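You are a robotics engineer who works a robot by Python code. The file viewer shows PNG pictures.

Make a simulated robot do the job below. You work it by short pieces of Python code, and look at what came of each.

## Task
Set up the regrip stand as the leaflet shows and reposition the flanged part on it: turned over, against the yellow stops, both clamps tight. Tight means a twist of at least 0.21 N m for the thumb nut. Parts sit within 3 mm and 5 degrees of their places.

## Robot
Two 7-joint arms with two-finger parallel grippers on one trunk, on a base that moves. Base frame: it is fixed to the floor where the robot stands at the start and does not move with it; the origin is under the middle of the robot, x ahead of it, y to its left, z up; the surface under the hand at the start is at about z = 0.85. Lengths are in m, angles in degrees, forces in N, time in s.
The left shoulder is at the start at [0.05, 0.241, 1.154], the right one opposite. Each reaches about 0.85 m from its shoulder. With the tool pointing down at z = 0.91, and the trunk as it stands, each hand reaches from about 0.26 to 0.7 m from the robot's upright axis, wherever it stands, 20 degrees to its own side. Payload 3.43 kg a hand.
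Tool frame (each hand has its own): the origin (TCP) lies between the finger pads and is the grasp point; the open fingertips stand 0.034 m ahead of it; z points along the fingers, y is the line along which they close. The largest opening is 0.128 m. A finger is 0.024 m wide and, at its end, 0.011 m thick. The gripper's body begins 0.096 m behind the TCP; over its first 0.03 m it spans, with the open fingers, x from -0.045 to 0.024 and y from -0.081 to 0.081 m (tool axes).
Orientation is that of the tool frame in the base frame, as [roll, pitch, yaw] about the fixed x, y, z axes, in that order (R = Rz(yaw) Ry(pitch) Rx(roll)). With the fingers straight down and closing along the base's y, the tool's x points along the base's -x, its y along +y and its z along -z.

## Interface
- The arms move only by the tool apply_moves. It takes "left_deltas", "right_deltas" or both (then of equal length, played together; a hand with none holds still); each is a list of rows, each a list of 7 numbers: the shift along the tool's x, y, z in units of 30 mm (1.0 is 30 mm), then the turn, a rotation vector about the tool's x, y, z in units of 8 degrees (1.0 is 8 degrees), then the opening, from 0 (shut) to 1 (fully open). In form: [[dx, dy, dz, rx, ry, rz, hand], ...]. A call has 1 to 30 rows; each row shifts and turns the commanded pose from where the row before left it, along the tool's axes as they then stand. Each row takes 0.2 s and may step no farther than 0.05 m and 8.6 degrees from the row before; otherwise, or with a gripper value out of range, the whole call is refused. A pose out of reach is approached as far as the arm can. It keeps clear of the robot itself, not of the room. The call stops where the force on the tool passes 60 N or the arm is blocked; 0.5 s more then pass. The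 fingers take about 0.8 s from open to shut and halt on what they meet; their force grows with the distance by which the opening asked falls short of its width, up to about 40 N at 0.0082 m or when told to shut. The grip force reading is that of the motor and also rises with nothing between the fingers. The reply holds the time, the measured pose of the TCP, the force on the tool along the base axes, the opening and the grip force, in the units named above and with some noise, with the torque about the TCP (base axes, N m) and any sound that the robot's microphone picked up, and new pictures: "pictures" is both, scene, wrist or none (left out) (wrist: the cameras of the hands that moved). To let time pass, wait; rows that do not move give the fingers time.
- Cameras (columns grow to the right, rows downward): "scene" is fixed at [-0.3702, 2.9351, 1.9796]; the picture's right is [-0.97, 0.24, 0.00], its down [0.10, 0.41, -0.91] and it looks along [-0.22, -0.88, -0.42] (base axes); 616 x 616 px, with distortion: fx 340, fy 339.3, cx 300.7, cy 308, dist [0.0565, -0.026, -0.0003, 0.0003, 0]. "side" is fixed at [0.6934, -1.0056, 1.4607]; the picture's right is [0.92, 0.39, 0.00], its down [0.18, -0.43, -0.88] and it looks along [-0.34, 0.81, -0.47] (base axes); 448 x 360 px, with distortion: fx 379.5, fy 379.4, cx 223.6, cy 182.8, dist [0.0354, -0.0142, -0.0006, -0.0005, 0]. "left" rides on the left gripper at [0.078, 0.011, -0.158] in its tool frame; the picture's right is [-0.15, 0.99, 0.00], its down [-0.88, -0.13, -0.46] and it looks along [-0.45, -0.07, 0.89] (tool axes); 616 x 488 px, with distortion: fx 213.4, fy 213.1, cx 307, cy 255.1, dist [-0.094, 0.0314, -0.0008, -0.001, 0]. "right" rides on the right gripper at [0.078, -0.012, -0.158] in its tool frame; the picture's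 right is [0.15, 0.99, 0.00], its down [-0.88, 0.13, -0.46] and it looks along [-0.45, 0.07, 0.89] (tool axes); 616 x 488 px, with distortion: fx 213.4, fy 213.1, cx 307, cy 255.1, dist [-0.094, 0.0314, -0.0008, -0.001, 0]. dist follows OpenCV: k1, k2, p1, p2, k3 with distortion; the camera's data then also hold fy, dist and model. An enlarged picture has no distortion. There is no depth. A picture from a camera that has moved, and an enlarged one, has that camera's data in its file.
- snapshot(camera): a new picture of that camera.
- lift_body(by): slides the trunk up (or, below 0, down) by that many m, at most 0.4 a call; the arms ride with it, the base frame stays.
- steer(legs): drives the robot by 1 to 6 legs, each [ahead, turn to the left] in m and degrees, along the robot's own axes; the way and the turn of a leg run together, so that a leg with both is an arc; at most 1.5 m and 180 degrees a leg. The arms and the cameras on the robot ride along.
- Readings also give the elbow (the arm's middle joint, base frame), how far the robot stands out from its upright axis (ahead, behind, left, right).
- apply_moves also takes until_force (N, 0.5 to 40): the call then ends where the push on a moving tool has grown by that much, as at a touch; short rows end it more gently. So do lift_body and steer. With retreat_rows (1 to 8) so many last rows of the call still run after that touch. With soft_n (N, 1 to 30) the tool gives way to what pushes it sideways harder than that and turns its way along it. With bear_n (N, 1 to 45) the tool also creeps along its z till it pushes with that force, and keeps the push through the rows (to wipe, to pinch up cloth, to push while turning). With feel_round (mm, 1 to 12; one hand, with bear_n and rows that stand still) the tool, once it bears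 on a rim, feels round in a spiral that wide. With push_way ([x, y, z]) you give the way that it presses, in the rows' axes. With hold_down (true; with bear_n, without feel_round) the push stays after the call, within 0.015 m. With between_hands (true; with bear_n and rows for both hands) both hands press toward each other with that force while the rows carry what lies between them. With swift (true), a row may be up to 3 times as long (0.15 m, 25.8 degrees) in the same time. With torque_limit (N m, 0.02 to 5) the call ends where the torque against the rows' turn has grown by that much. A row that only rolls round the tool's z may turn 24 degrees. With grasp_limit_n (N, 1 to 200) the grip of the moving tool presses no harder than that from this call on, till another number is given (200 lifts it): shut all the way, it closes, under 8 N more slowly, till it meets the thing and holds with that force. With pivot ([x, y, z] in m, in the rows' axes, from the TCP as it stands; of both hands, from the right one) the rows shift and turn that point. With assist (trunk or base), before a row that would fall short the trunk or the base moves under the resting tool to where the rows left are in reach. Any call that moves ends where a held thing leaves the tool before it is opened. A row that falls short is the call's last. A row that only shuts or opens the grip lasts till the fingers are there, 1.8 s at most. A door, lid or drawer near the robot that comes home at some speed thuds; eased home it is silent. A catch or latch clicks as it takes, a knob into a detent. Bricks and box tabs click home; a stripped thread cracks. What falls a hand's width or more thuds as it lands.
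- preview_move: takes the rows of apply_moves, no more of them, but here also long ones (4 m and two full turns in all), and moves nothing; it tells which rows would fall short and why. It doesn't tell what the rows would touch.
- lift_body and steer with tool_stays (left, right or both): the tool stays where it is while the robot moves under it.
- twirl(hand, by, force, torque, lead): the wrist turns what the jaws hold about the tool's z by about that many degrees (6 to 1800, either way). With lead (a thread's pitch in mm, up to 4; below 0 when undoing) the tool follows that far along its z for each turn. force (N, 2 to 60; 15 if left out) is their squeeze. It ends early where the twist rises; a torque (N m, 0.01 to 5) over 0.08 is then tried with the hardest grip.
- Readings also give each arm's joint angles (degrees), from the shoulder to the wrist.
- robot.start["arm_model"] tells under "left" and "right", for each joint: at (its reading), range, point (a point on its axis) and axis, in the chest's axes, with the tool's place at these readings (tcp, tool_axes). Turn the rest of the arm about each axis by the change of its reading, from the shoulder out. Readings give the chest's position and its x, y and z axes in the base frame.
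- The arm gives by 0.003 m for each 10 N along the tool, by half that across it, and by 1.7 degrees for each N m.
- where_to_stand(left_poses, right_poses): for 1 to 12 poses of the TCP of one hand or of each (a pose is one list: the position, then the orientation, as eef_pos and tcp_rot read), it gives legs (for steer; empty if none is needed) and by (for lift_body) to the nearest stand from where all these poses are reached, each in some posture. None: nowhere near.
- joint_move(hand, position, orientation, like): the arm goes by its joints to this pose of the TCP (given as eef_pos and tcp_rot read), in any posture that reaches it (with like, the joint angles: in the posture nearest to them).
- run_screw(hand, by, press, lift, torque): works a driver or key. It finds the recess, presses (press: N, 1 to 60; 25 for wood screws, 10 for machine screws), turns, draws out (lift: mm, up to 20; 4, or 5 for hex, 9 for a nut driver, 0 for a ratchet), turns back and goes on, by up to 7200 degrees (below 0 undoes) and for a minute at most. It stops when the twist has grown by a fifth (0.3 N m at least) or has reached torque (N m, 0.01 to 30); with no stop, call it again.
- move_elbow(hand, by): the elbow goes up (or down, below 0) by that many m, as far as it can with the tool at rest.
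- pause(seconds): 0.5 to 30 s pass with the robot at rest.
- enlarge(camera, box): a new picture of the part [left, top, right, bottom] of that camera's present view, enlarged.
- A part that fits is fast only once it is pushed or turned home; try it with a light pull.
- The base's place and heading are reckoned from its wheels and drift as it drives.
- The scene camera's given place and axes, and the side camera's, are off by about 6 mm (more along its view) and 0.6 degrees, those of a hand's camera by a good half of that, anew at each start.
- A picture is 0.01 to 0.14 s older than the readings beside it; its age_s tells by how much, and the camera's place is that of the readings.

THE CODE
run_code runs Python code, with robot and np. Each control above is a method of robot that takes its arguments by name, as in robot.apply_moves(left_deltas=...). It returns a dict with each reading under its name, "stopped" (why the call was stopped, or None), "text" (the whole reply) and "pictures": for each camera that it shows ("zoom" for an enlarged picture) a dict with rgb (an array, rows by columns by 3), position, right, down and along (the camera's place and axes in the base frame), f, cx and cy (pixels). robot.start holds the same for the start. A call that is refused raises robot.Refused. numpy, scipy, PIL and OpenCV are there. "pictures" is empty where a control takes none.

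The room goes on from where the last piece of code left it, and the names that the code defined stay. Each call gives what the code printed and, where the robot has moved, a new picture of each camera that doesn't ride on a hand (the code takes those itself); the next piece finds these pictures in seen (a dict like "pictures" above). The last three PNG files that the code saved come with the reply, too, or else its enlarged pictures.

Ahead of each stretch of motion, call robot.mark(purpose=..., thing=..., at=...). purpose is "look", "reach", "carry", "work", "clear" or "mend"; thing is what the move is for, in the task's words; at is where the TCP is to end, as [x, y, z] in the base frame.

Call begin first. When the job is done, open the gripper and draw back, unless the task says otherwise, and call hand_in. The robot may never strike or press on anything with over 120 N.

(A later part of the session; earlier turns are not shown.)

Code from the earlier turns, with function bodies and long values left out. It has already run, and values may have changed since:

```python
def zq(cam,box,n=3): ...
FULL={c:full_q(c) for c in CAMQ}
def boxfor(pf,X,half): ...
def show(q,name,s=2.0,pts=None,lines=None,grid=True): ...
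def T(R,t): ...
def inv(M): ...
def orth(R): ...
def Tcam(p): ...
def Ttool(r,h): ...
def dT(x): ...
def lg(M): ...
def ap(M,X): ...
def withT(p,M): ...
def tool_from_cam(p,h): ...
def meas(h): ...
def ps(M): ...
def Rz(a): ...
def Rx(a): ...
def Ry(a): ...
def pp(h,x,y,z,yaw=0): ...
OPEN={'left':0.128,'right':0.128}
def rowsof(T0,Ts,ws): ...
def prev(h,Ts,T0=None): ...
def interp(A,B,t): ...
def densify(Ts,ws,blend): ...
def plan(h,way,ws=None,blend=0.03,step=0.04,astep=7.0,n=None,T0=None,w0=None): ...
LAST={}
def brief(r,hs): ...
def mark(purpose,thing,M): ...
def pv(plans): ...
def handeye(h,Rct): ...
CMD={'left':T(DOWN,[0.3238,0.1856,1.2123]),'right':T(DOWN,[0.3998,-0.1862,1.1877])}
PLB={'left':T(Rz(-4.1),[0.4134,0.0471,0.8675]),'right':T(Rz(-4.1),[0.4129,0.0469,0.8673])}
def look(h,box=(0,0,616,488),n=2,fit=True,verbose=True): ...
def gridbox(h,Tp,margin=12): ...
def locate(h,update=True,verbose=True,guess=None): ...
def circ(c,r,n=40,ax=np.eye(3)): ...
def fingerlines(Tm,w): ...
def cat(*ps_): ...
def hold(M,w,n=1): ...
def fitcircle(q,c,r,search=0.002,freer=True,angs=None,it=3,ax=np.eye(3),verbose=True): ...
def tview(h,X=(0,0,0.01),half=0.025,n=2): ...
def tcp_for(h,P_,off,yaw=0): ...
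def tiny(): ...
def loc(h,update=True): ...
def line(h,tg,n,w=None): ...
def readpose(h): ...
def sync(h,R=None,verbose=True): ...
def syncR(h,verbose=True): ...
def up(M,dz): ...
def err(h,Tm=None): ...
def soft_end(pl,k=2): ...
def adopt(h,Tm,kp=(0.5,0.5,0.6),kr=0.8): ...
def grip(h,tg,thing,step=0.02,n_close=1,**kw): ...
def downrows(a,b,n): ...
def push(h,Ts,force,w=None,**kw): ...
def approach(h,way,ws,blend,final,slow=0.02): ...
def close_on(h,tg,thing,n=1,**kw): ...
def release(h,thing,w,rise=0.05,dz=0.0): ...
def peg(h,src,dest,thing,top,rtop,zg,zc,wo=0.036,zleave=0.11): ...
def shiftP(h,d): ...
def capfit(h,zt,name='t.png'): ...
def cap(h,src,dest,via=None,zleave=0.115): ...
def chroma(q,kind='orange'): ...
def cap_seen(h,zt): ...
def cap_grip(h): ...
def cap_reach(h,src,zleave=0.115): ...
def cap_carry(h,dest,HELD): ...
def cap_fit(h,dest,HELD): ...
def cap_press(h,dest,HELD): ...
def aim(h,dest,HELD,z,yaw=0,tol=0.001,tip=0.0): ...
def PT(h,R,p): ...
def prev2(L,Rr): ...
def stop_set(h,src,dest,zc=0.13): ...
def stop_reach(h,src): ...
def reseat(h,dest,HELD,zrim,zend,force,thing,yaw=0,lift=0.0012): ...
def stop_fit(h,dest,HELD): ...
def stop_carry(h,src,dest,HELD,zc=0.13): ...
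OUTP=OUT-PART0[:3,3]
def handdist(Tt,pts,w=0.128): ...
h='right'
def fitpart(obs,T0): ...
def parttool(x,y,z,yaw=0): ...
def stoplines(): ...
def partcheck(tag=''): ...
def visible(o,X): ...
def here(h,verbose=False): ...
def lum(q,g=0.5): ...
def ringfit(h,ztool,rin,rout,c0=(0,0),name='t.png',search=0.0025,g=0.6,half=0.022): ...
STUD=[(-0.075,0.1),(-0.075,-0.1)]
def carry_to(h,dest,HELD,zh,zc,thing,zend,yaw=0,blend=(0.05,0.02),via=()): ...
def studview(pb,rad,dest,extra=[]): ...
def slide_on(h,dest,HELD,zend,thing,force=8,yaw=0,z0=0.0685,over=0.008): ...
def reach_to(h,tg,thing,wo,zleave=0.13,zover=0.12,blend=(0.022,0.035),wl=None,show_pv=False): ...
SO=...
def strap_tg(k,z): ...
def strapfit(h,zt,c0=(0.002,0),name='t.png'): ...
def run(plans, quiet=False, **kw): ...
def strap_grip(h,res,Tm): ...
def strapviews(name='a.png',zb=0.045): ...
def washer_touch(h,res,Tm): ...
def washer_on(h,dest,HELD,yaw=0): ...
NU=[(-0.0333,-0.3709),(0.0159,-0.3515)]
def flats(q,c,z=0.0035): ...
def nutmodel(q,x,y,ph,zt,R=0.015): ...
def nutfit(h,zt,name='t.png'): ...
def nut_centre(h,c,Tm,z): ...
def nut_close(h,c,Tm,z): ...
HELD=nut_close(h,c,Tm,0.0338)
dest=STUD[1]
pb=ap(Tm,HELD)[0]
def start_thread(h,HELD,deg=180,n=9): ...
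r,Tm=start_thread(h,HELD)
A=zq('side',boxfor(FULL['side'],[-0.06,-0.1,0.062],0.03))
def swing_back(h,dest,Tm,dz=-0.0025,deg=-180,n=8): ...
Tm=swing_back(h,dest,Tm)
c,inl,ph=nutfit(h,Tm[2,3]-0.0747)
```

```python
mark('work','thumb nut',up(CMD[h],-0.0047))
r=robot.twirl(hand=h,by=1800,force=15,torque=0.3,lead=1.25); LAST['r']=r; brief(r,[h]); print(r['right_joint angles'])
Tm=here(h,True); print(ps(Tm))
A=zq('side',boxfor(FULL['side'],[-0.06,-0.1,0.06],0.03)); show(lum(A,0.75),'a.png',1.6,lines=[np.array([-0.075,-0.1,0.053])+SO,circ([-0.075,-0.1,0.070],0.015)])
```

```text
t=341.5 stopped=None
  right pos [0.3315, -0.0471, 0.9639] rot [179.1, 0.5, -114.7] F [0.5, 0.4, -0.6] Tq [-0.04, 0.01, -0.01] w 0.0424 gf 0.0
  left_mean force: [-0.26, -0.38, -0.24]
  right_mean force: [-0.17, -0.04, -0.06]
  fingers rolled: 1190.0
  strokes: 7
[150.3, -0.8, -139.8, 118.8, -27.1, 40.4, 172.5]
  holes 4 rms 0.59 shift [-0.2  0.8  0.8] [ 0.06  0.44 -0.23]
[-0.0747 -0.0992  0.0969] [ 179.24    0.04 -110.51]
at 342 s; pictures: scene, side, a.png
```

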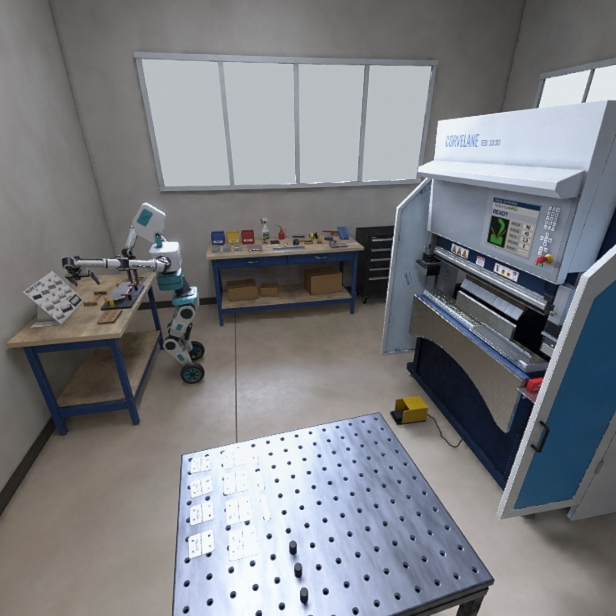

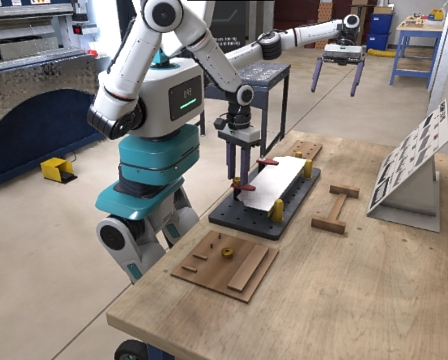

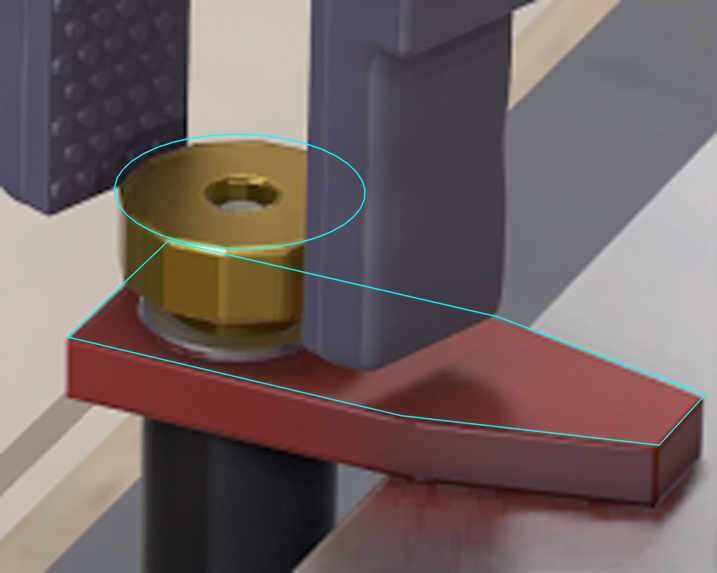

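```python
print(r['text'][-420:])
r=robot.twirl(hand=h,by=720,force=15,torque=0.3,lead=1.25); LAST['r']=r; brief(r,[h]); print(r['right_joint angles']); print(r['text'][-300:])
Tm=here(h,True); print(ps(Tm))
A=zq('side',boxfor(FULL['side'],[-0.06,-0.1,0.06],0.03)); show(lum(A,0.75),'a.png',1.6,lines=[np.array([-0.075,-0.1,0.053])+SO,circ([-0.075,-0.1,0.070],0.015)])
```

```text
grip_width: 0.0424
right_finger_force: 0.0
right_joint angles: [150.3, -0.8, -139.8, 118.8, -27.1, 40.4, 172.5]
right_elbow: [0.2169, -0.2265, 1.4143]
trunk travel left (down, up): [-0.325, 0.076]
robot x, y, heading: [-0.0005, -0.002, -0.1]
stands out: [0.607, 0.28, 0.618, 0.301]
chest position: [0.0016, 0.0002, 1.1539]
chest axes: [[1.0, 0.0, 0.0], [0.0, 1.0, 0.0], [0.0, 0.0, 1.0]]
fingers rolled: 1190.0
strokes: 7
t=382.7 stopped=the twist at the wrist rose to the torque asked for
  right pos [0.3312, -0.047, 0.9635] rot [-179.8, 0.4, 57.8] F [0.7, -0.1, -0.7] Tq [0.01, -0.04, 0.0] w 0.0425 gf 0.0
  left_mean force: [0.05, -0.21, 0.24]
  right_mean force: [-0.04, -0.09, -0.16]
  fingers rolled: 173.0
  strokes: 5
[118.3, 20.6, -108.7, 118.5, -69.0, 71.4, 32.0]
 [-0.325, 0.076]
robot x, y, heading: [-0.0005, -0.002, -0.1]
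stands out: [0.607, 0.28, 0.618, 0.394]
chest position: [0.0016, 0.0002, 1.1539]
chest axes: [[1.0, 0.0, 0.0], [0.0, 1.0, 0.0], [0.0, 0.0, 1.0]]
fingers rolled: 173.0
strokes: 5
stopped: the twist at the wrist rose to the torque asked for
  holes 3 rms 0.06 shift [0.  0.5 0.1] [ 0.    0.01 -0.23]
[-0.0746 -0.0998  0.0967] [-179.73    0.37   62.04]
at 383 s; pictures: scene, side, a.png
```

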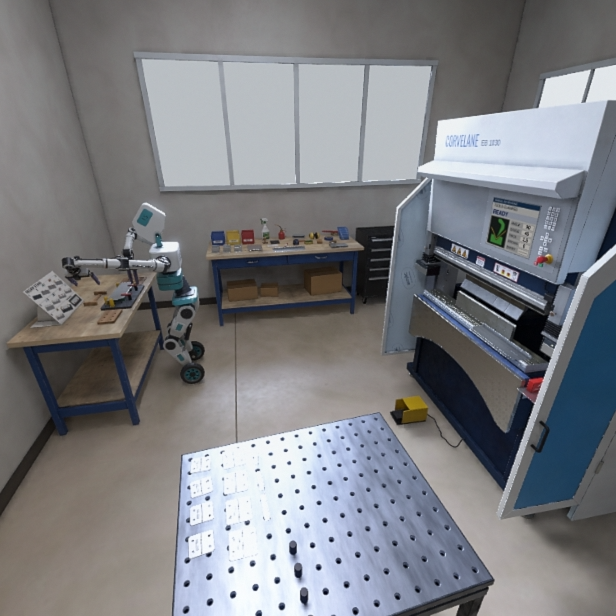

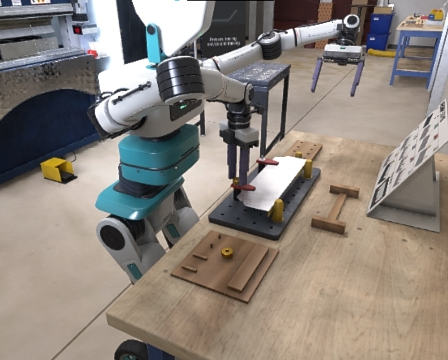

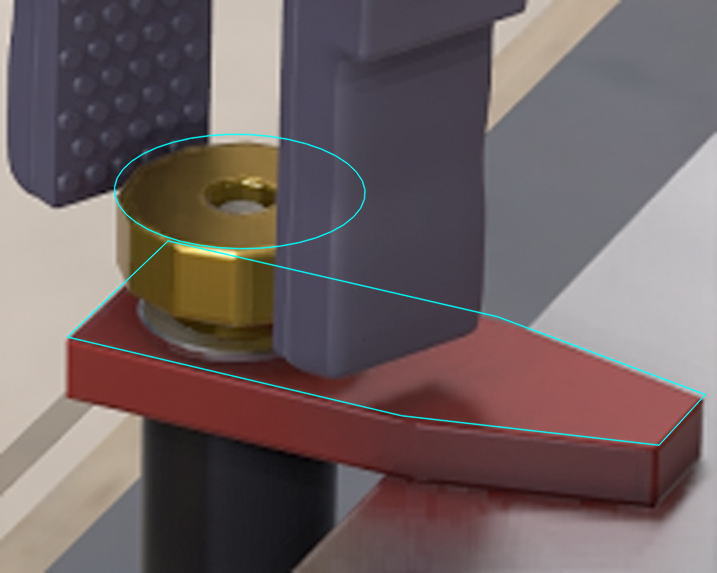

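```python
def resync(h):
    Tm=here(h); CMD[h]=PLB[h]@Tm; OPEN[h]=LAST['r'][h+'_grip_width']; return Tm
def snug(h,limit=0.3):
    Tm=resync(h); c,inl,ph=nutfit(h,Tm[2,3]-0.0698)
    d=ph-15; rows=[[c[0]*0.7/0.03,c[1]*0.7/0.03,0,0,0,d/16,OPEN[h]/0.128],[0,0,0,0,0,d/16,OPEN[h]/0.128],[0,0,0,0,0,0,0.0],[0,0,0,0,0,0,0.0]]
    r=robot.apply_moves(**{h+'_deltas':[[float(x) for x in row] for row in rows]},grasp_limit_n=200); LAST['r']=r; brief(r,[h]); OPEN[h]=0.0
    y0=r[h+'_tcp_rot'][2]
    r=robot.apply_moves(**{h+'_deltas':[[0,0,0,0,0,0.6/8,0.0]]*30},torque_limit=limit); LAST['r']=r; brief(r,[h])
    print('turned',(y0-r[h+'_tcp_rot'][2]+180)%360-180)
    Tm=here(h); nutfit(h,Tm[2,3]-0.0698,'a.png'); return r
r=snug(h)
```

```text
nut [-0.25 -0.14] phase 8.2 R 14.79 inliers 0.57
t=384.4 stopped=None
  right pos [0.3311, -0.0472, 0.9636] rot [-179.7, 0.4, 64.5] F [2.1, -0.2, -0.5] Tq [-0.07, -0.13, 0.03] w 0.0278 gf 40.2
  left_mean force: [-0.08, -0.17, 0.58]
  right_mean force: [1.56, -1.11, -0.06]
  right joints allow a turn about the tool's z of: [190.0, -200.0]
t=385.5 stopped=stopped in row 4 (right hand): the torque grew by the amount asked; the commanded pose is now the measured one
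  right pos [0.331, -0.0472, 0.9636] rot [-180.0, 0.5, 64.4] F [0.6, -1.0, 0.2] Tq [-0.02, -0.02, -0.04] w 0.0277 gf 40.6
  right joints allow a turn about the tool's z of: [190.0, -200.0]
  stopped in row 4 (right hand): the torque grew by the amount asked; the commanded pose is now the measured one
turned 0.09999999999999432
  nut [-0.6  -0.08] phase 13.7 R 14.06 inliers 0.38
at 386 s; pictures: scene, side, t.png, a.png
```

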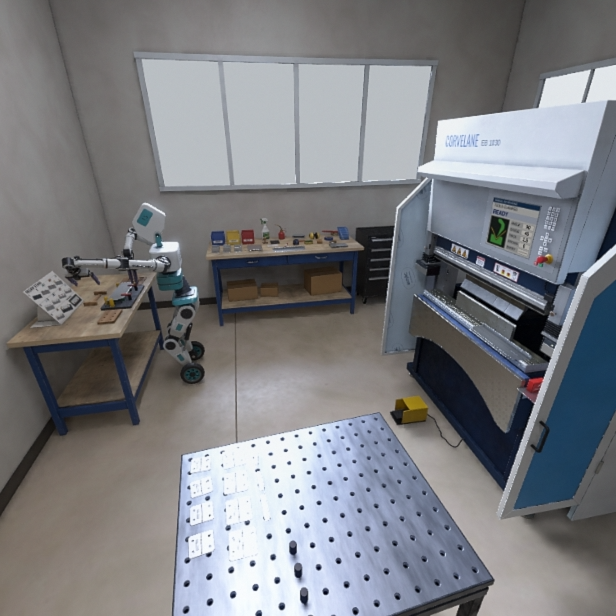

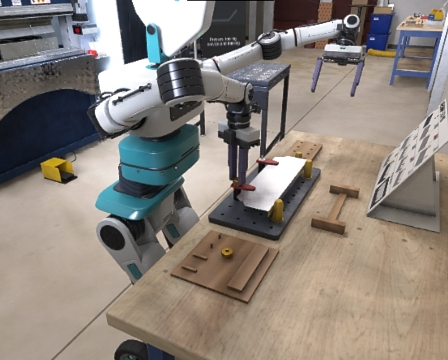

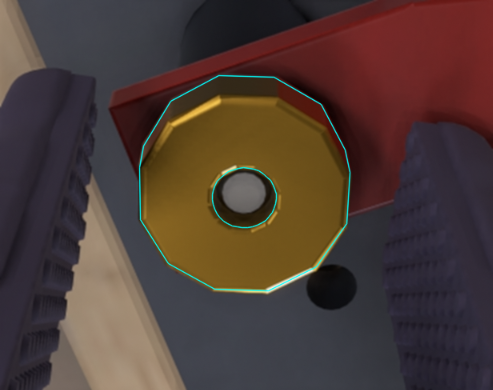

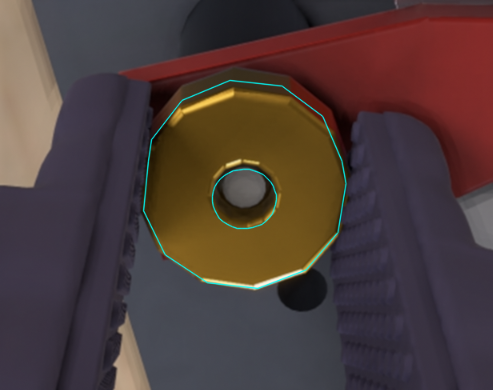

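```python
resync(h); OPEN[h]=0.0
release(h,'thumb nut',0.042)
reach_to(h,pp(h,*NU[1],0.041,-15),'thumb nut',0.042,zleave=0.135,zover=0.125,show_pv=True)
Tm=err(h); print(LAST['n']); c,inl,ph=nutfit(h,Tm[2,3]-0.005,'a.png')
a=pp(h,*STUD[0],0.10)
print(prev(h,[up(CMD[h],0.1),up(a,0.04),a,a@T(Rz(60),[0,0,0]),a@T(Rz(120),[0,0,0]),a@T(Rz(179),[0,0,0]),a@T(Rz(240),[0,0,0])])['text'])
```

```text
open 0.0417 [0.9, -0.8, -0.3]
21 every row is in reach
  reached None [104.0, 64.7, -108.7, 114.9, -87.0, 82.4, -112.4] [-0.5, 0.0, 0.2] []
  TCP [  17.2 -350.2   41.2] err [1.3 1.3 0.2] rot [-0.22  0.27  0.38]
4
  nut [ 0.49 -1.44] phase 17.0 R 14.90 inliers 0.92
every row is in reach
at 391 s; pictures: scene, side, a.png
```

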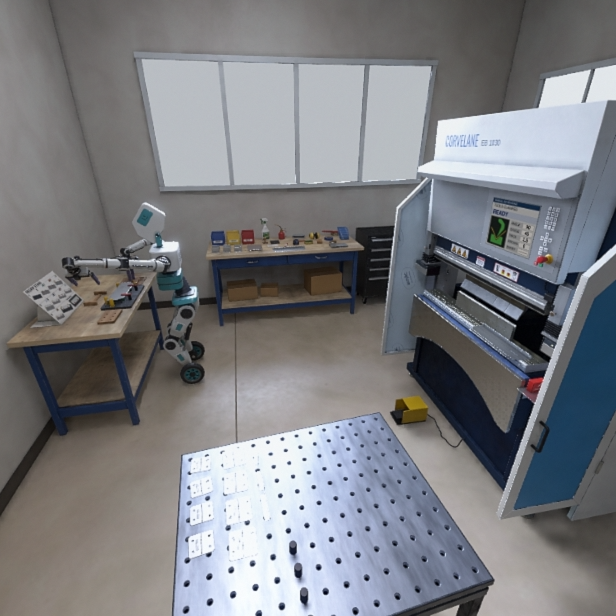

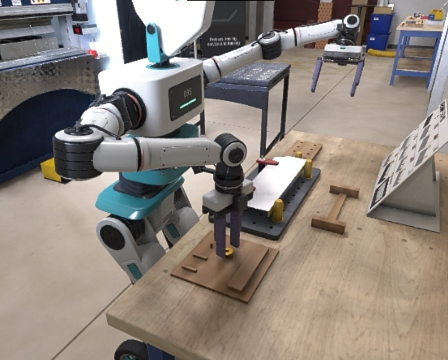

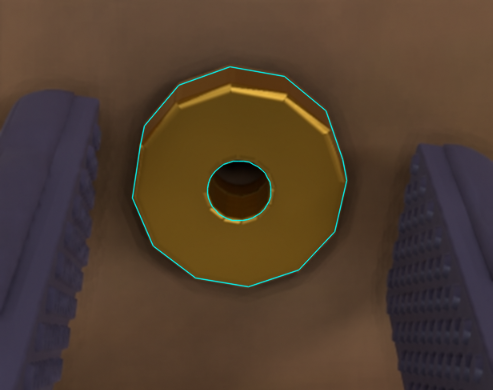

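```python
adopt(h,Tm,kp=(0,0,0),kr=0.8)
Tp=inv(PLB[h])@CMD[h]; d=Tm[:3,:3]@np.array([c[0],c[1],0]); 
tg=pp(h,Tp[0,3]+0.7*d[0],Tp[1,3]+0.7*d[1],Tp[2,3]+0.0308-Tm[2,3],-17)
r=run({h:line(h,tg,2)},quiet=True); Tm=err(h); c,inl,ph=nutfit(h,Tm[2,3]-0.005)
if abs(c[0])>0.0007: HELD=nut_close(h,c*[0.6,1,1],Tm,Tm[2,3])
else:
    r=run({h:hold(CMD[h],0.0,1)},quiet=True); print('  grip',r[h+'_grip_width'],r[h+'_force'])
    Tm=err(h); c,inl,ph=nutfit(h,Tm[2,3]-0.005); HELD=np.array([c[0],c[1],c[2]+0.015])
print(HELD); dest=STUD[0]
assert LAST['r']['right_grip_width']>0.025
carry_to(h,dest,HELD,0.073,0.097,'thumb nut',0.055,yaw=0)
Tm=here(h,True); err(h,Tm); pb=ap(Tm,HELD)[0]; print(pb)
_=studview(pb,0.008,dest,extra=[circ(pb+[0,0,0.005],0.015),circ(pb+[0,0,0.015],0.015)])
```

```text
TCP [  17.8 -351.4   31.6] err [2.5 1.  1. ] rot [-0.   -0.22  0.25]
  nut [ 1.55 -0.65] phase 14.8 R 14.92 inliers 0.90
  grip 0.0282 [-0.5, 0.8, -1.4]
  TCP [  17.3 -351.3   31.6] err [2.9 1.1 1.1] rot [ 0.03 -0.2   0.28]
  nut [ 1.01 -0.24] phase 14.4 R 14.87 inliers 0.69
[ 0.001  -0.0002  0.0416]
  carried None [108.5, -14.3, -95.8, 78.6, -70.4, 83.6, -85.0] 0.0281
  holes 6 rms 0.07 shift [-0.4 -0.3 -0.2] [ 0.05  0.01 -0.14]
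  TCP [-74.2 101.7 117.5] err [-0.2  1.5  2.9] rot [ 0.06 -0.17  0.01]
[-0.0751  0.1015  0.0759]
at 398 s; pictures: scene, side, t.png, v.png
```

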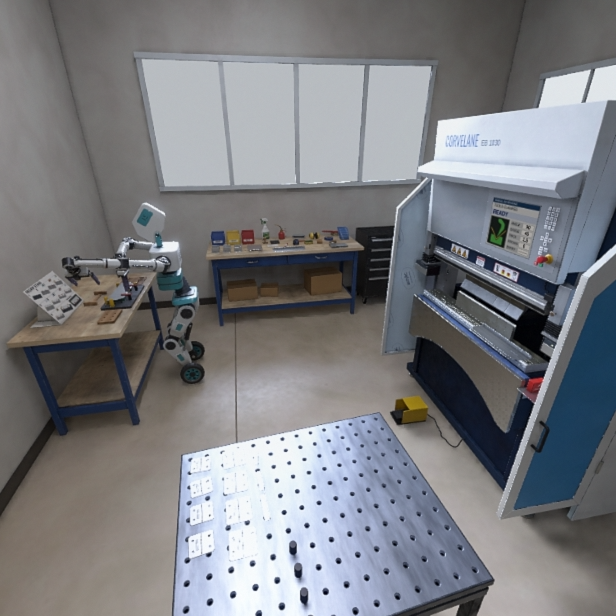

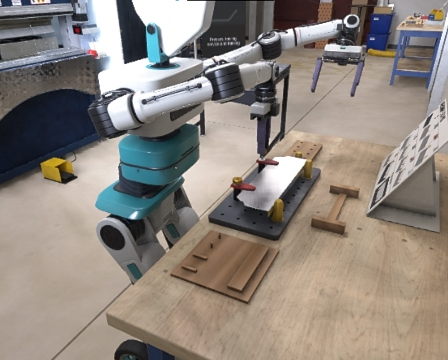

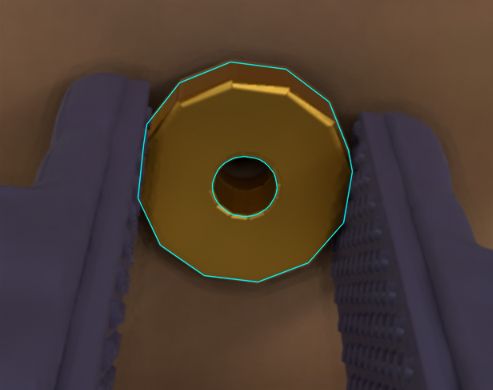

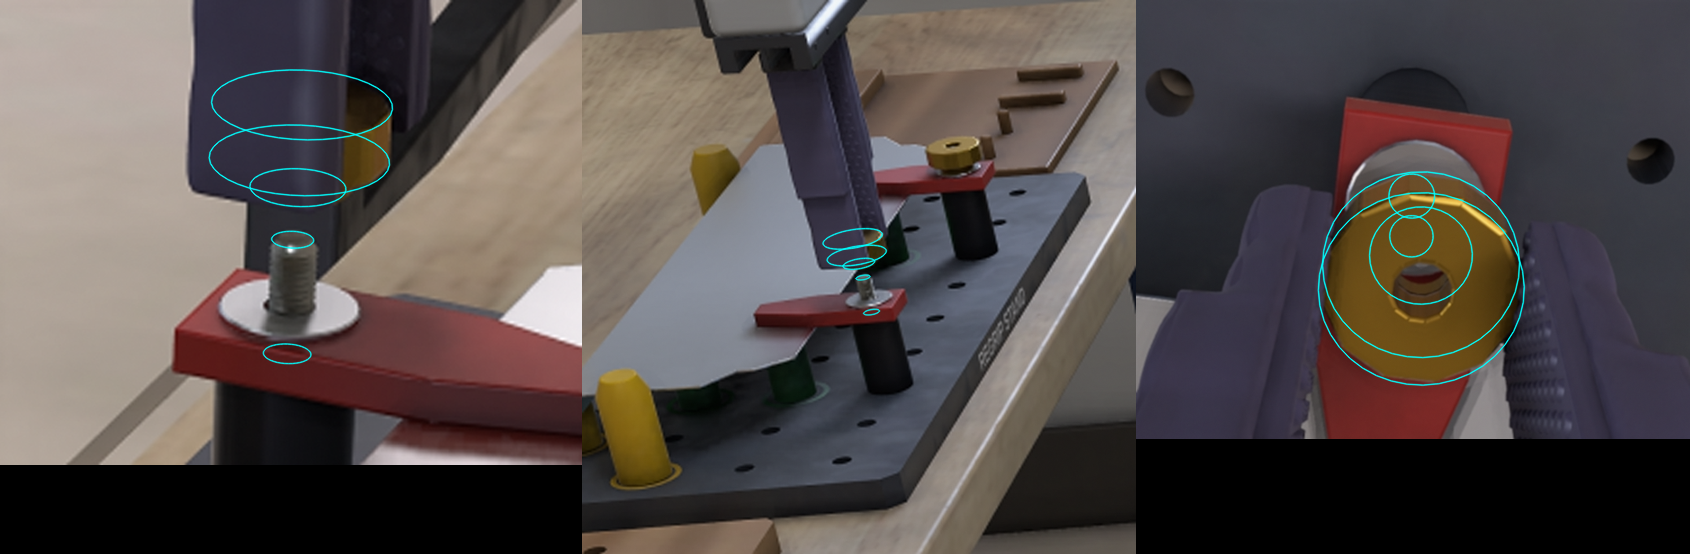

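```python
assert aim(h,dest,HELD,0.0695,tol=0.0007)
mark('work','thumb nut',tcp_for(h,[*dest,0.055],HELD))
r,Tm=push(h,downrows(tcp_for(h,[*dest,0.068],HELD),tcp_for(h,[*dest,0.054],HELD),5),4)
pb=ap(Tm,HELD)[0]; print(pb)
assert pb[2]<0.0625
print(prev(h,[CMD[h]@T(Rz(90),[0,0,0]),CMD[h]@T(Rz(179),[0,0,0])])['text'])
r,Tm=start_thread(h,HELD)
A=zq('side',boxfor(FULL['side'],[-0.06,0.1,0.062],0.03)); show(lum(A,0.75),'a.png',1.6,lines=[np.array([-0.075,0.1,0.053])+SO])
```

```text
aim err mm [-0.1  1.5] tip z 75.9
  aim err mm [ 0.5 -0.1] tip z 70.3
  push: stopped in row 6 (right hand): the force on the tool changed F [-0.3, 0.8, 0.4] TCP [-74.3 100.5 101.5] {}
[-0.0752  0.1003  0.0598]
every row is in reach
t=403.4 stopped=None
  right pos [0.3441, 0.1523, 0.9669] rot [180.0, 0.0, -4.0] F [-0.7, 2.1, 3.8] Tq [-0.01, -0.03, 0.03] w 0.0271 gf 40.0
  right joints allow a turn about the tool's z of: [0.0, -270.0]
  holes 6 rms 0.05 shift [-0.1 -0.2  1.5] [-0.03 -0.   -0.14]
  TCP [-75.9  99.6 100.9] err [ 0.1 -0.1  1.1] rot [ 0.03 -0.08  0.13]
  nut bottom [[-74.9  99.9  59.2]] [118.2, -16.7, -107.8, 79.7, -57.1, 71.8, 90.6]
at 403 s; pictures: scene, side, a.png
```

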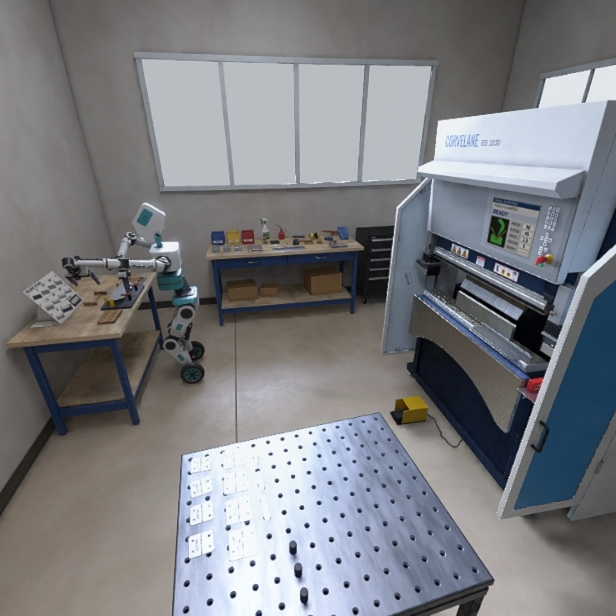

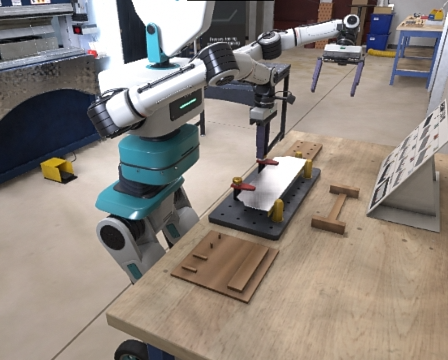

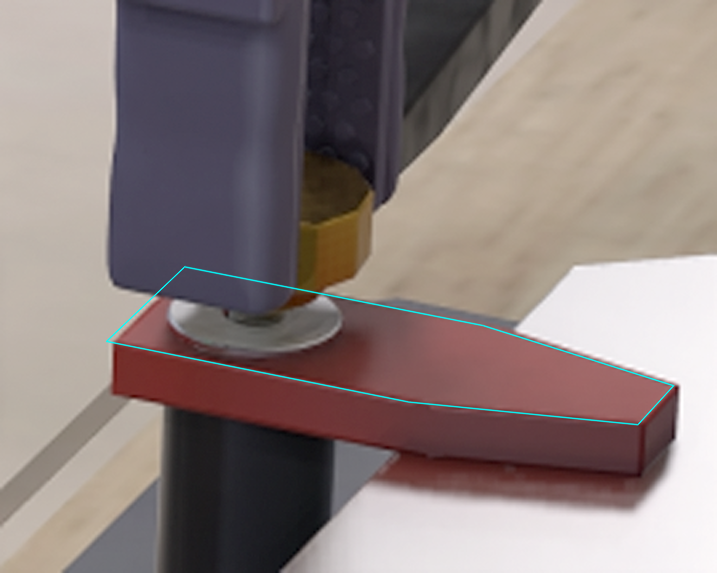

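```python
Tm=swing_back(h,dest,Tm,dz=-0.001)
def stroke(h,deg=180,n=8,limit=0.15,back=True,grip=15):
    """shut, turn, and unless the twist rose: open, follow the thread down and swing back"""
    Tm=here(h); e=np.array(dest)-Tm[:2,3]; s=np.zeros(3)
    if np.linalg.norm(e)>0.0009: s=CMD[h][:3,:3].T@(PLB[h][:3,:3]@np.r_[0.6*e,0])
    rows=([[s[0]/0.03,s[1]/0.03,0,0,0,0,OPEN[h]/0.128]] if s.any() else [])+[[0,0,0,0,0,0,0.0]]
    robot.apply_moves(**{h+'_deltas':[[float(x) for x in r_] for r_ in rows]},grasp_limit_n=grip); CMD[h]=CMD[h]@T(np.eye(3),s); OPEN[h]=0.0
    r=robot.apply_moves(**{h+'_deltas':[[0,0,0,0,0,deg/n/8,0.0]]*n},torque_limit=limit); LAST['r']=r
    print('stroke: off',np.round(e*1000,1),'stop',(r['stopped'] or '-')[:60],'yaw',r[h+'_tcp_rot'][2],'F',r[h+'_force'],'Tz',r[h+'_ft_torque'][2],'w',r[h+'_grip_width'],r.get('heard',''))
    if r['stopped']: return r
    CMD[h]=CMD[h]@T(Rz(deg),[0,0,0])
    if back:
        dz=0.00125*deg/360
        rows=[[0,0,0,0,0,0,0.038/0.128],[0,0,dz/0.03,0,0,-6/8,0.038/0.128]]+[[0,0,0,0,0,-(deg-6)/8/8,0.038/0.128]]*8
        LAST['r']=robot.apply_moves(**{h+'_deltas':rows}); CMD[h]=CMD[h]@T(Rz(-deg),[0,0,dz]); OPEN[h]=0.038
    return r
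mark('work','thumb nut',up(CMD[h],-0.0045))
for k in range(3):
    r=stroke(h)
    if r['stopped']: break
Tm=err(h)
A=zq('side',boxfor(FULL['side'],[-0.06,0.1,0.062],0.03)); show(lum(A,0.75),'a.png',1.6,lines=[np.array([-0.075,0.1,0.053])+SO,circ([-0.075,0.1,0.0723],0.015)])
```

```text
t=406.2 stopped=None
  right pos [0.3462, 0.1529, 0.9666] rot [179.8, 0.0, 176.1] F [-0.4, 0.3, -0.8] Tq [0.03, 0.04, 0.01] w 0.0381 gf 0.1
  right joints allow a turn about the tool's z of: [190.0, -90.0]
  TCP [-74.5  99.7 100. ] err [ 0.5 -0.3  0.7] rot [0.18 0.03 0.33]
stroke: off [-0.5  0.3] stop - yaw -4.0 F [-2.5, 0.4, -0.1] Tz -0.01 w 0.0273 
stroke: off [0.1 0. ] stop - yaw -4.1 F [0.9, 2.2, 0.8] Tz 0.02 w 0.0275 
stroke: off [0.7 0.4] stop - yaw -4.0 F [0.4, 3.2, -0.6] Tz 0.01 w 0.0273 
  TCP [-74.3  99.6  97.8] err [ 0.7 -0.4  0.4] rot [0.22 0.3  0.42]
at 428 s; pictures: scene, side, a.png
```

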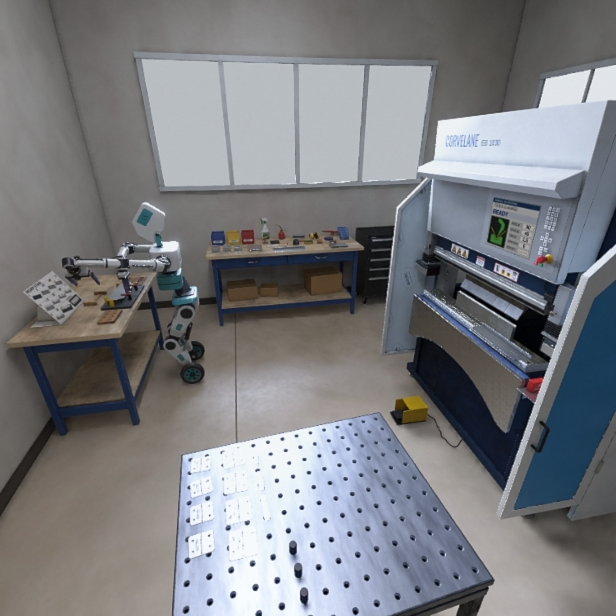

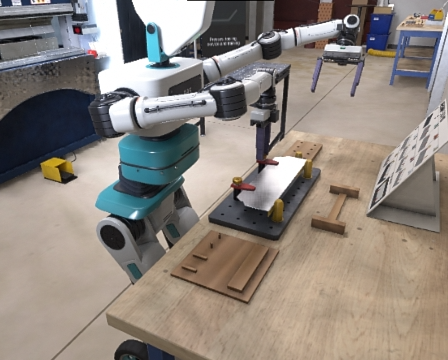

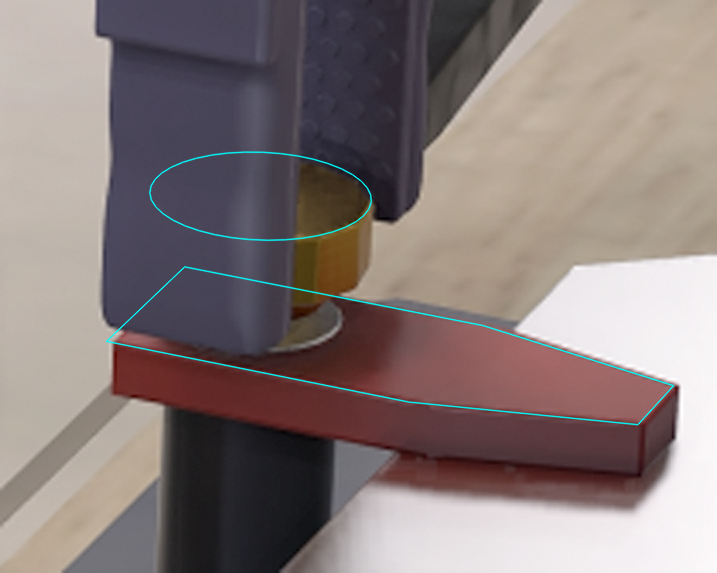

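```python
for n in (8,8,14):
    r=stroke(h,n=n)
    if r['stopped']: break
Tm=here(h); print(ps(Tm))
A=zq('side',boxfor(FULL['side'],[-0.06,0.1,0.062],0.03)); show(lum(A,0.75),'a.png',1.6,lines=[np.array([-0.075,0.1,0.053])+SO,circ([-0.075,0.1,0.0704],0.015)])
```

```text
stroke: off [-0.7  0.4] stop - yaw -3.7 F [-1.9, -0.1, -0.4] Tz 0.01 w 0.0274 
stroke: off [0.3 0.8] stop - yaw -3.9 F [2.4, -0.5, 0.5] Tz -0.03 w 0.0272 
stroke: off [0.  0.1] stop - yaw -4.3 F [0.4, 2.9, -0.7] Tz -0.03 w 0.0272 
[-0.0754  0.0998  0.0953] [ 179.77    0.05 -179.69]
at 451 s; pictures: scene, side, a.png
```

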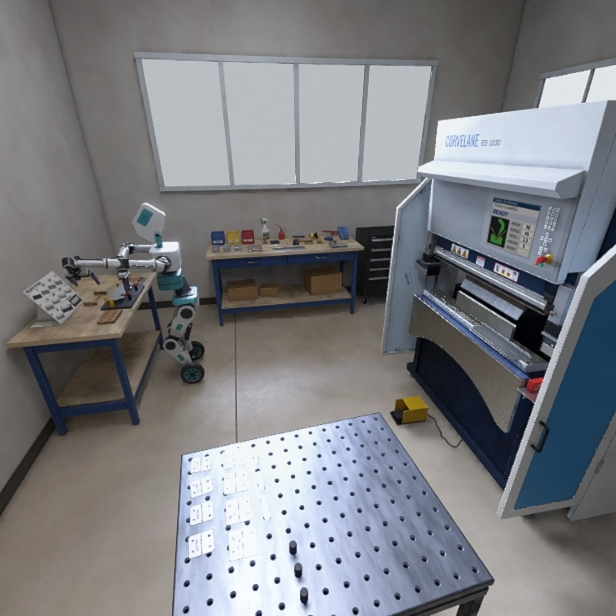

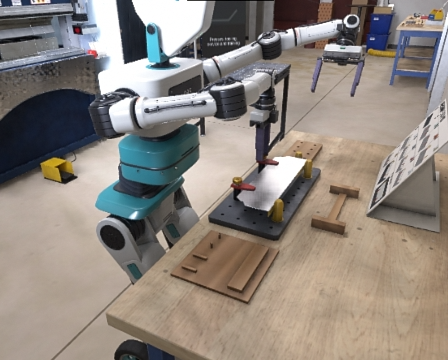

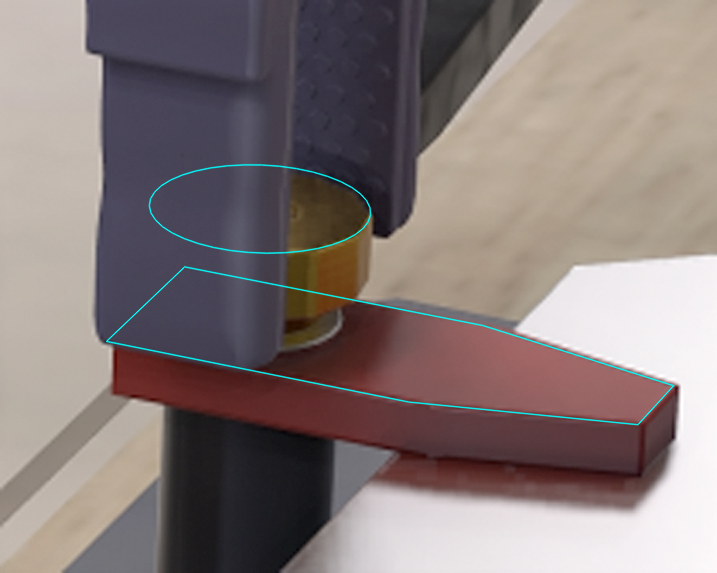

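```python
for k in range(2):
    r=stroke(h,n=30,limit=0.13)
    if r['stopped']: break
brief(r,[h])
Tm=here(h); print(ps(Tm))
A=zq('side',boxfor(FULL['side'],[-0.06,0.1,0.062],0.03)); show(lum(A,0.75),'a.png',1.6,lines=[np.array([-0.075,0.1,0.053])+SO,circ([-0.075,0.1,0.0698],0.015)])
```

```text
stroke: off [0.4 0.2] stop - yaw -3.6 F [0.4, 1.2, -0.9] Tz 0.1 w 0.0276 
stroke: off [1.3 0. ] stop stopped in row 3 (right hand): the torque grew by the amount yaw 166.0 F [0.1, 0.0, 0.2] Tz 0.01 w 0.0275 
t=464.7 stopped=stopped in row 3 (right hand): the torque grew by the amount asked; the commanded pose is now the measured one
  right pos [0.3455, 0.1522, 0.9625] rot [179.8, 0.1, 166.0] F [0.1, 0.0, 0.2] Tq [-0.01, 0.02, 0.01] w 0.0275 gf 12.4
  right joints allow a turn about the tool's z of: [220.0, -100.0]
  stopped in row 3 (right hand): the torque grew by the amount asked; the commanded pose is now the measured one
[-0.0749  0.1003  0.0945] [179.82   0.17 170.09]
at 465 s; pictures: scene, side, a.png
```

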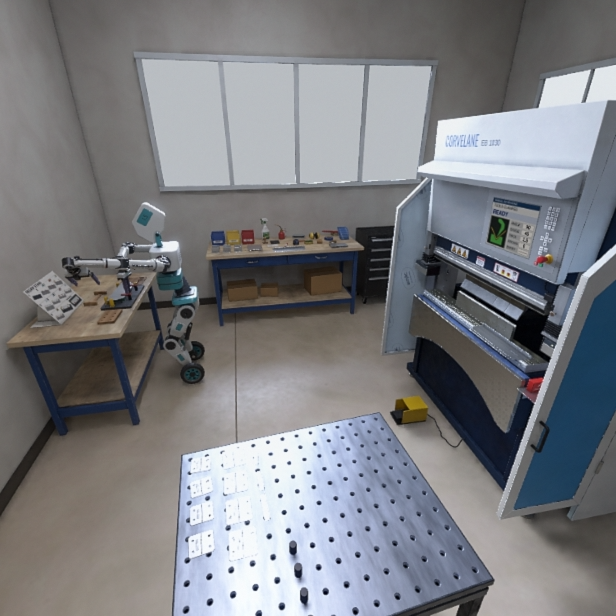

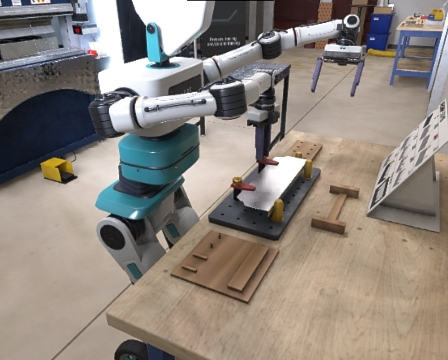

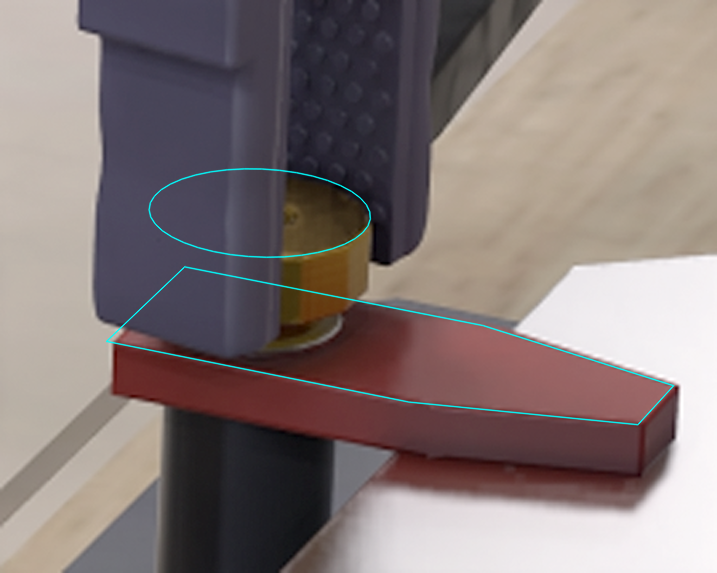

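```python
r=robot.apply_moves(right_deltas=[[0,0,0,0,0,0,0.0]]*2,grasp_limit_n=200); LAST['r']=r; brief(r,[h]); y0=r['right_tcp_rot'][2]
r=robot.apply_moves(right_deltas=[[0,0,0,0,0,2.5/8,0.0]]*30,torque_limit=0.33); LAST['r']=r; brief(r,[h]); print('turned',y0-r['right_tcp_rot'][2])
A=zq('side',boxfor(FULL['side'],[-0.06,0.1,0.062],0.03)); show(lum(A,0.75),'a.png',1.6,lines=[np.array([-0.075,0.1,0.053])+SO,circ([-0.075,0.1,0.0698],0.015)])
```

```text
t=465.2 stopped=None
  right pos [0.3455, 0.1522, 0.9625] rot [179.8, 0.1, 166.0] F [-0.3, 0.5, 0.6] Tq [0.01, -0.03, 0.02] w 0.0269 gf 38.1
  left_mean force: [-0.01, 0.33, 0.0]
  right_mean force: [0.21, 0.22, 0.02]
  right joints allow a turn about the tool's z of: [220.0, -100.0]
t=468.6 stopped=stopped in row 7 (right hand): the torque grew by the amount asked; the commanded pose is now the measured one
  right pos [0.3455, 0.1521, 0.9624] rot [179.7, 0.2, 151.7] F [-0.5, 0.0, 0.2] Tq [0.02, 0.17, -0.21] w 0.0267 gf 37.9
  right joints allow a turn about the tool's z of: [200.0, -110.0]
  stopped in row 7 (right hand): the torque grew by the amount asked; the commanded pose is now the measured one
turned 14.300000000000011
at 469 s; pictures: scene, side, a.png
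```

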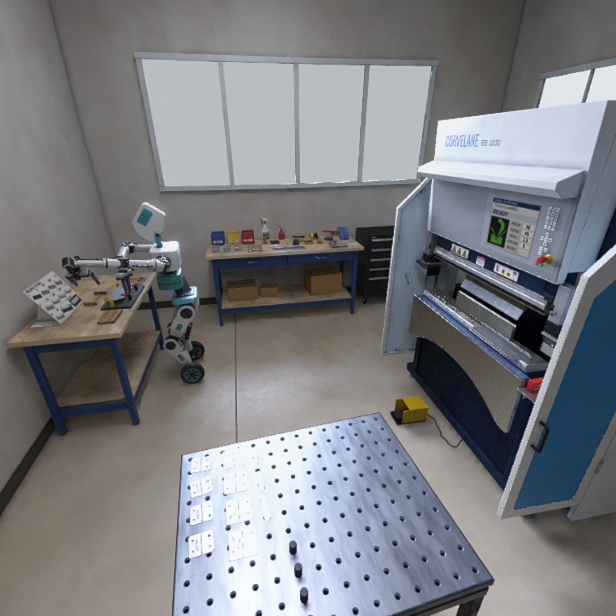

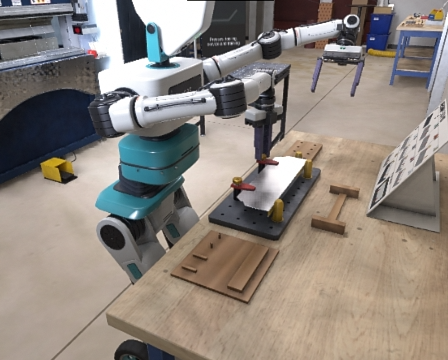

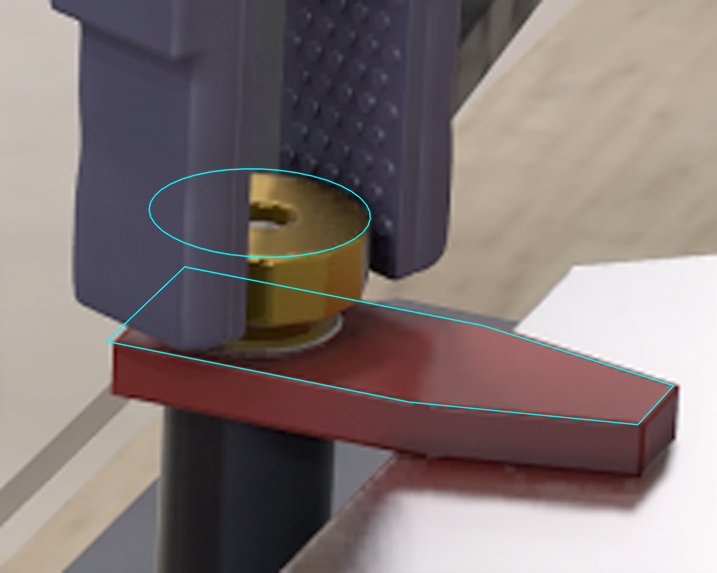

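```python
def lean(d):
    r=robot.apply_moves(right_deltas=[[0,0,0,0,0,d/8,0.0],[0,0,0,0,0,0,0.0]]); LAST['r']=r
    print('step',d,'Tq',r['right_ft_torque'],'yaw',r['right_tcp_rot'][2],'j7',r['right_joint angles'][6],r.get('heard','')); return r['right_ft_torque'][2]
tz=lean(0.8)
for k in range(6):
    if tz>=0.29: break
    tz=lean(0.5)
tiny()
```

```text
step 0.8 Tq [0.09, 0.15, 0.18] yaw 151.7 j7 -58.3 
step 0.5 Tq [-0.01, -0.07, 0.32] yaw 151.2 j7 -57.9
at 470 s; pictures: scene, side, t.png
```

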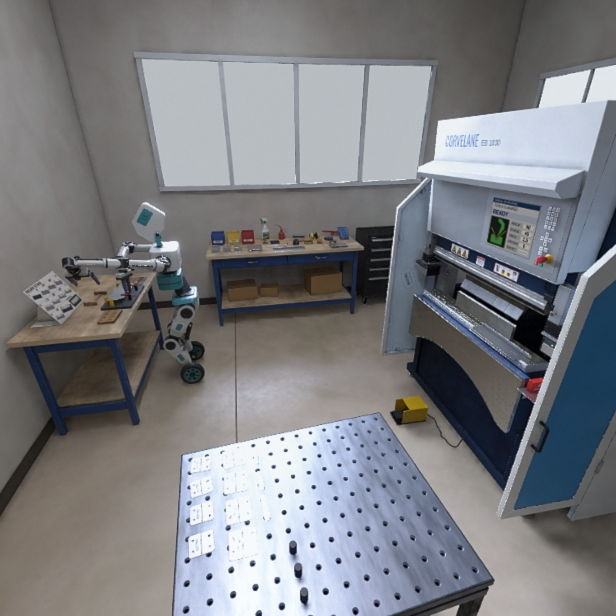

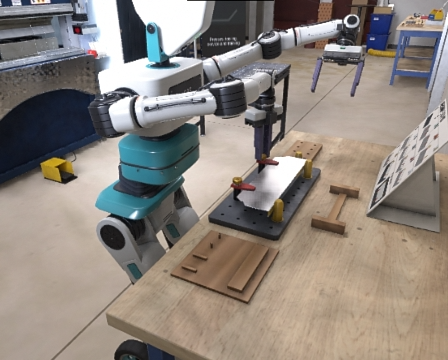

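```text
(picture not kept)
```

```python
resync(h); OPEN[h]=0.0
END=pp(h,-0.02,-0.2,0.26,-10)
mark('clear','thumb nut',END)
r=run({h:hold(CMD[h],0.045,1)},quiet=True); print(r['right_grip_width'],r['right_force'],r['right_ft_torque'])
pl=plan(h,[up(CMD[h],0.075),END],ws=[0.045,0.128],blend=0.03); pv({h:pl})
r=run({h:pl})
Tm=here(h,True); TL=here('left',True)
NOM=T(Rx(180),[0.0068,-0.003,0.0445])
L=[ap(NOM,OUTP[[0,1,2,3,6,7,0]])]+[circ([x,y,0.06],0.009) for x,y in [(0.075,-0.15),(0.075,0.15),(0.025,0.2)]]+[np.array([-0.075,y,0.053])+SO for y in (-0.1,0.1)]+[circ([-0.075,y,0.0698],0.014) for y in (-0.1,0.1)]
A=zq('side',boxfor(FULL['side'],[0.0,-0.02,0.03],0.15)); show(A,'a.png',2.4,lines=L)
B=zq('scene',boxfor(FULL['scene'],[0.0,0.02,0.03],0.15)); show(B,'b.png',1.7,lines=L)
q2=zq('left',boxfor(FULL['left'],[0.0,0.07,0.04],0.13),3); show(q2,'c.png',1.7,lines=L)
```

```text
0.0449 [-0.6, 0.1, 0.3] [-0.03, 0.04, 0.01]
12 every row is in reach
t=473.3 stopped=None
  right pos [0.3764, -0.1519, 1.1263] rot [179.8, -0.1, 165.2] F [-0.1, -0.2, -0.4] Tq [-0.03, -0.01, 0.01] w 0.1278 gf 0.0
  right joints allow a turn about the tool's z of: [300.0, -80.0]
  holes 6 rms 0.06 shift [ 0.2 -0.3  0.7] [ 0.05 -0.01 -0.18]
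  holes 7 rms 0.06 shift [-0.5 -0.   0.6] [ 0.   -0.16 -0.11]
at 473 s; pictures: scene, side, a.png, b.png, c.png
```

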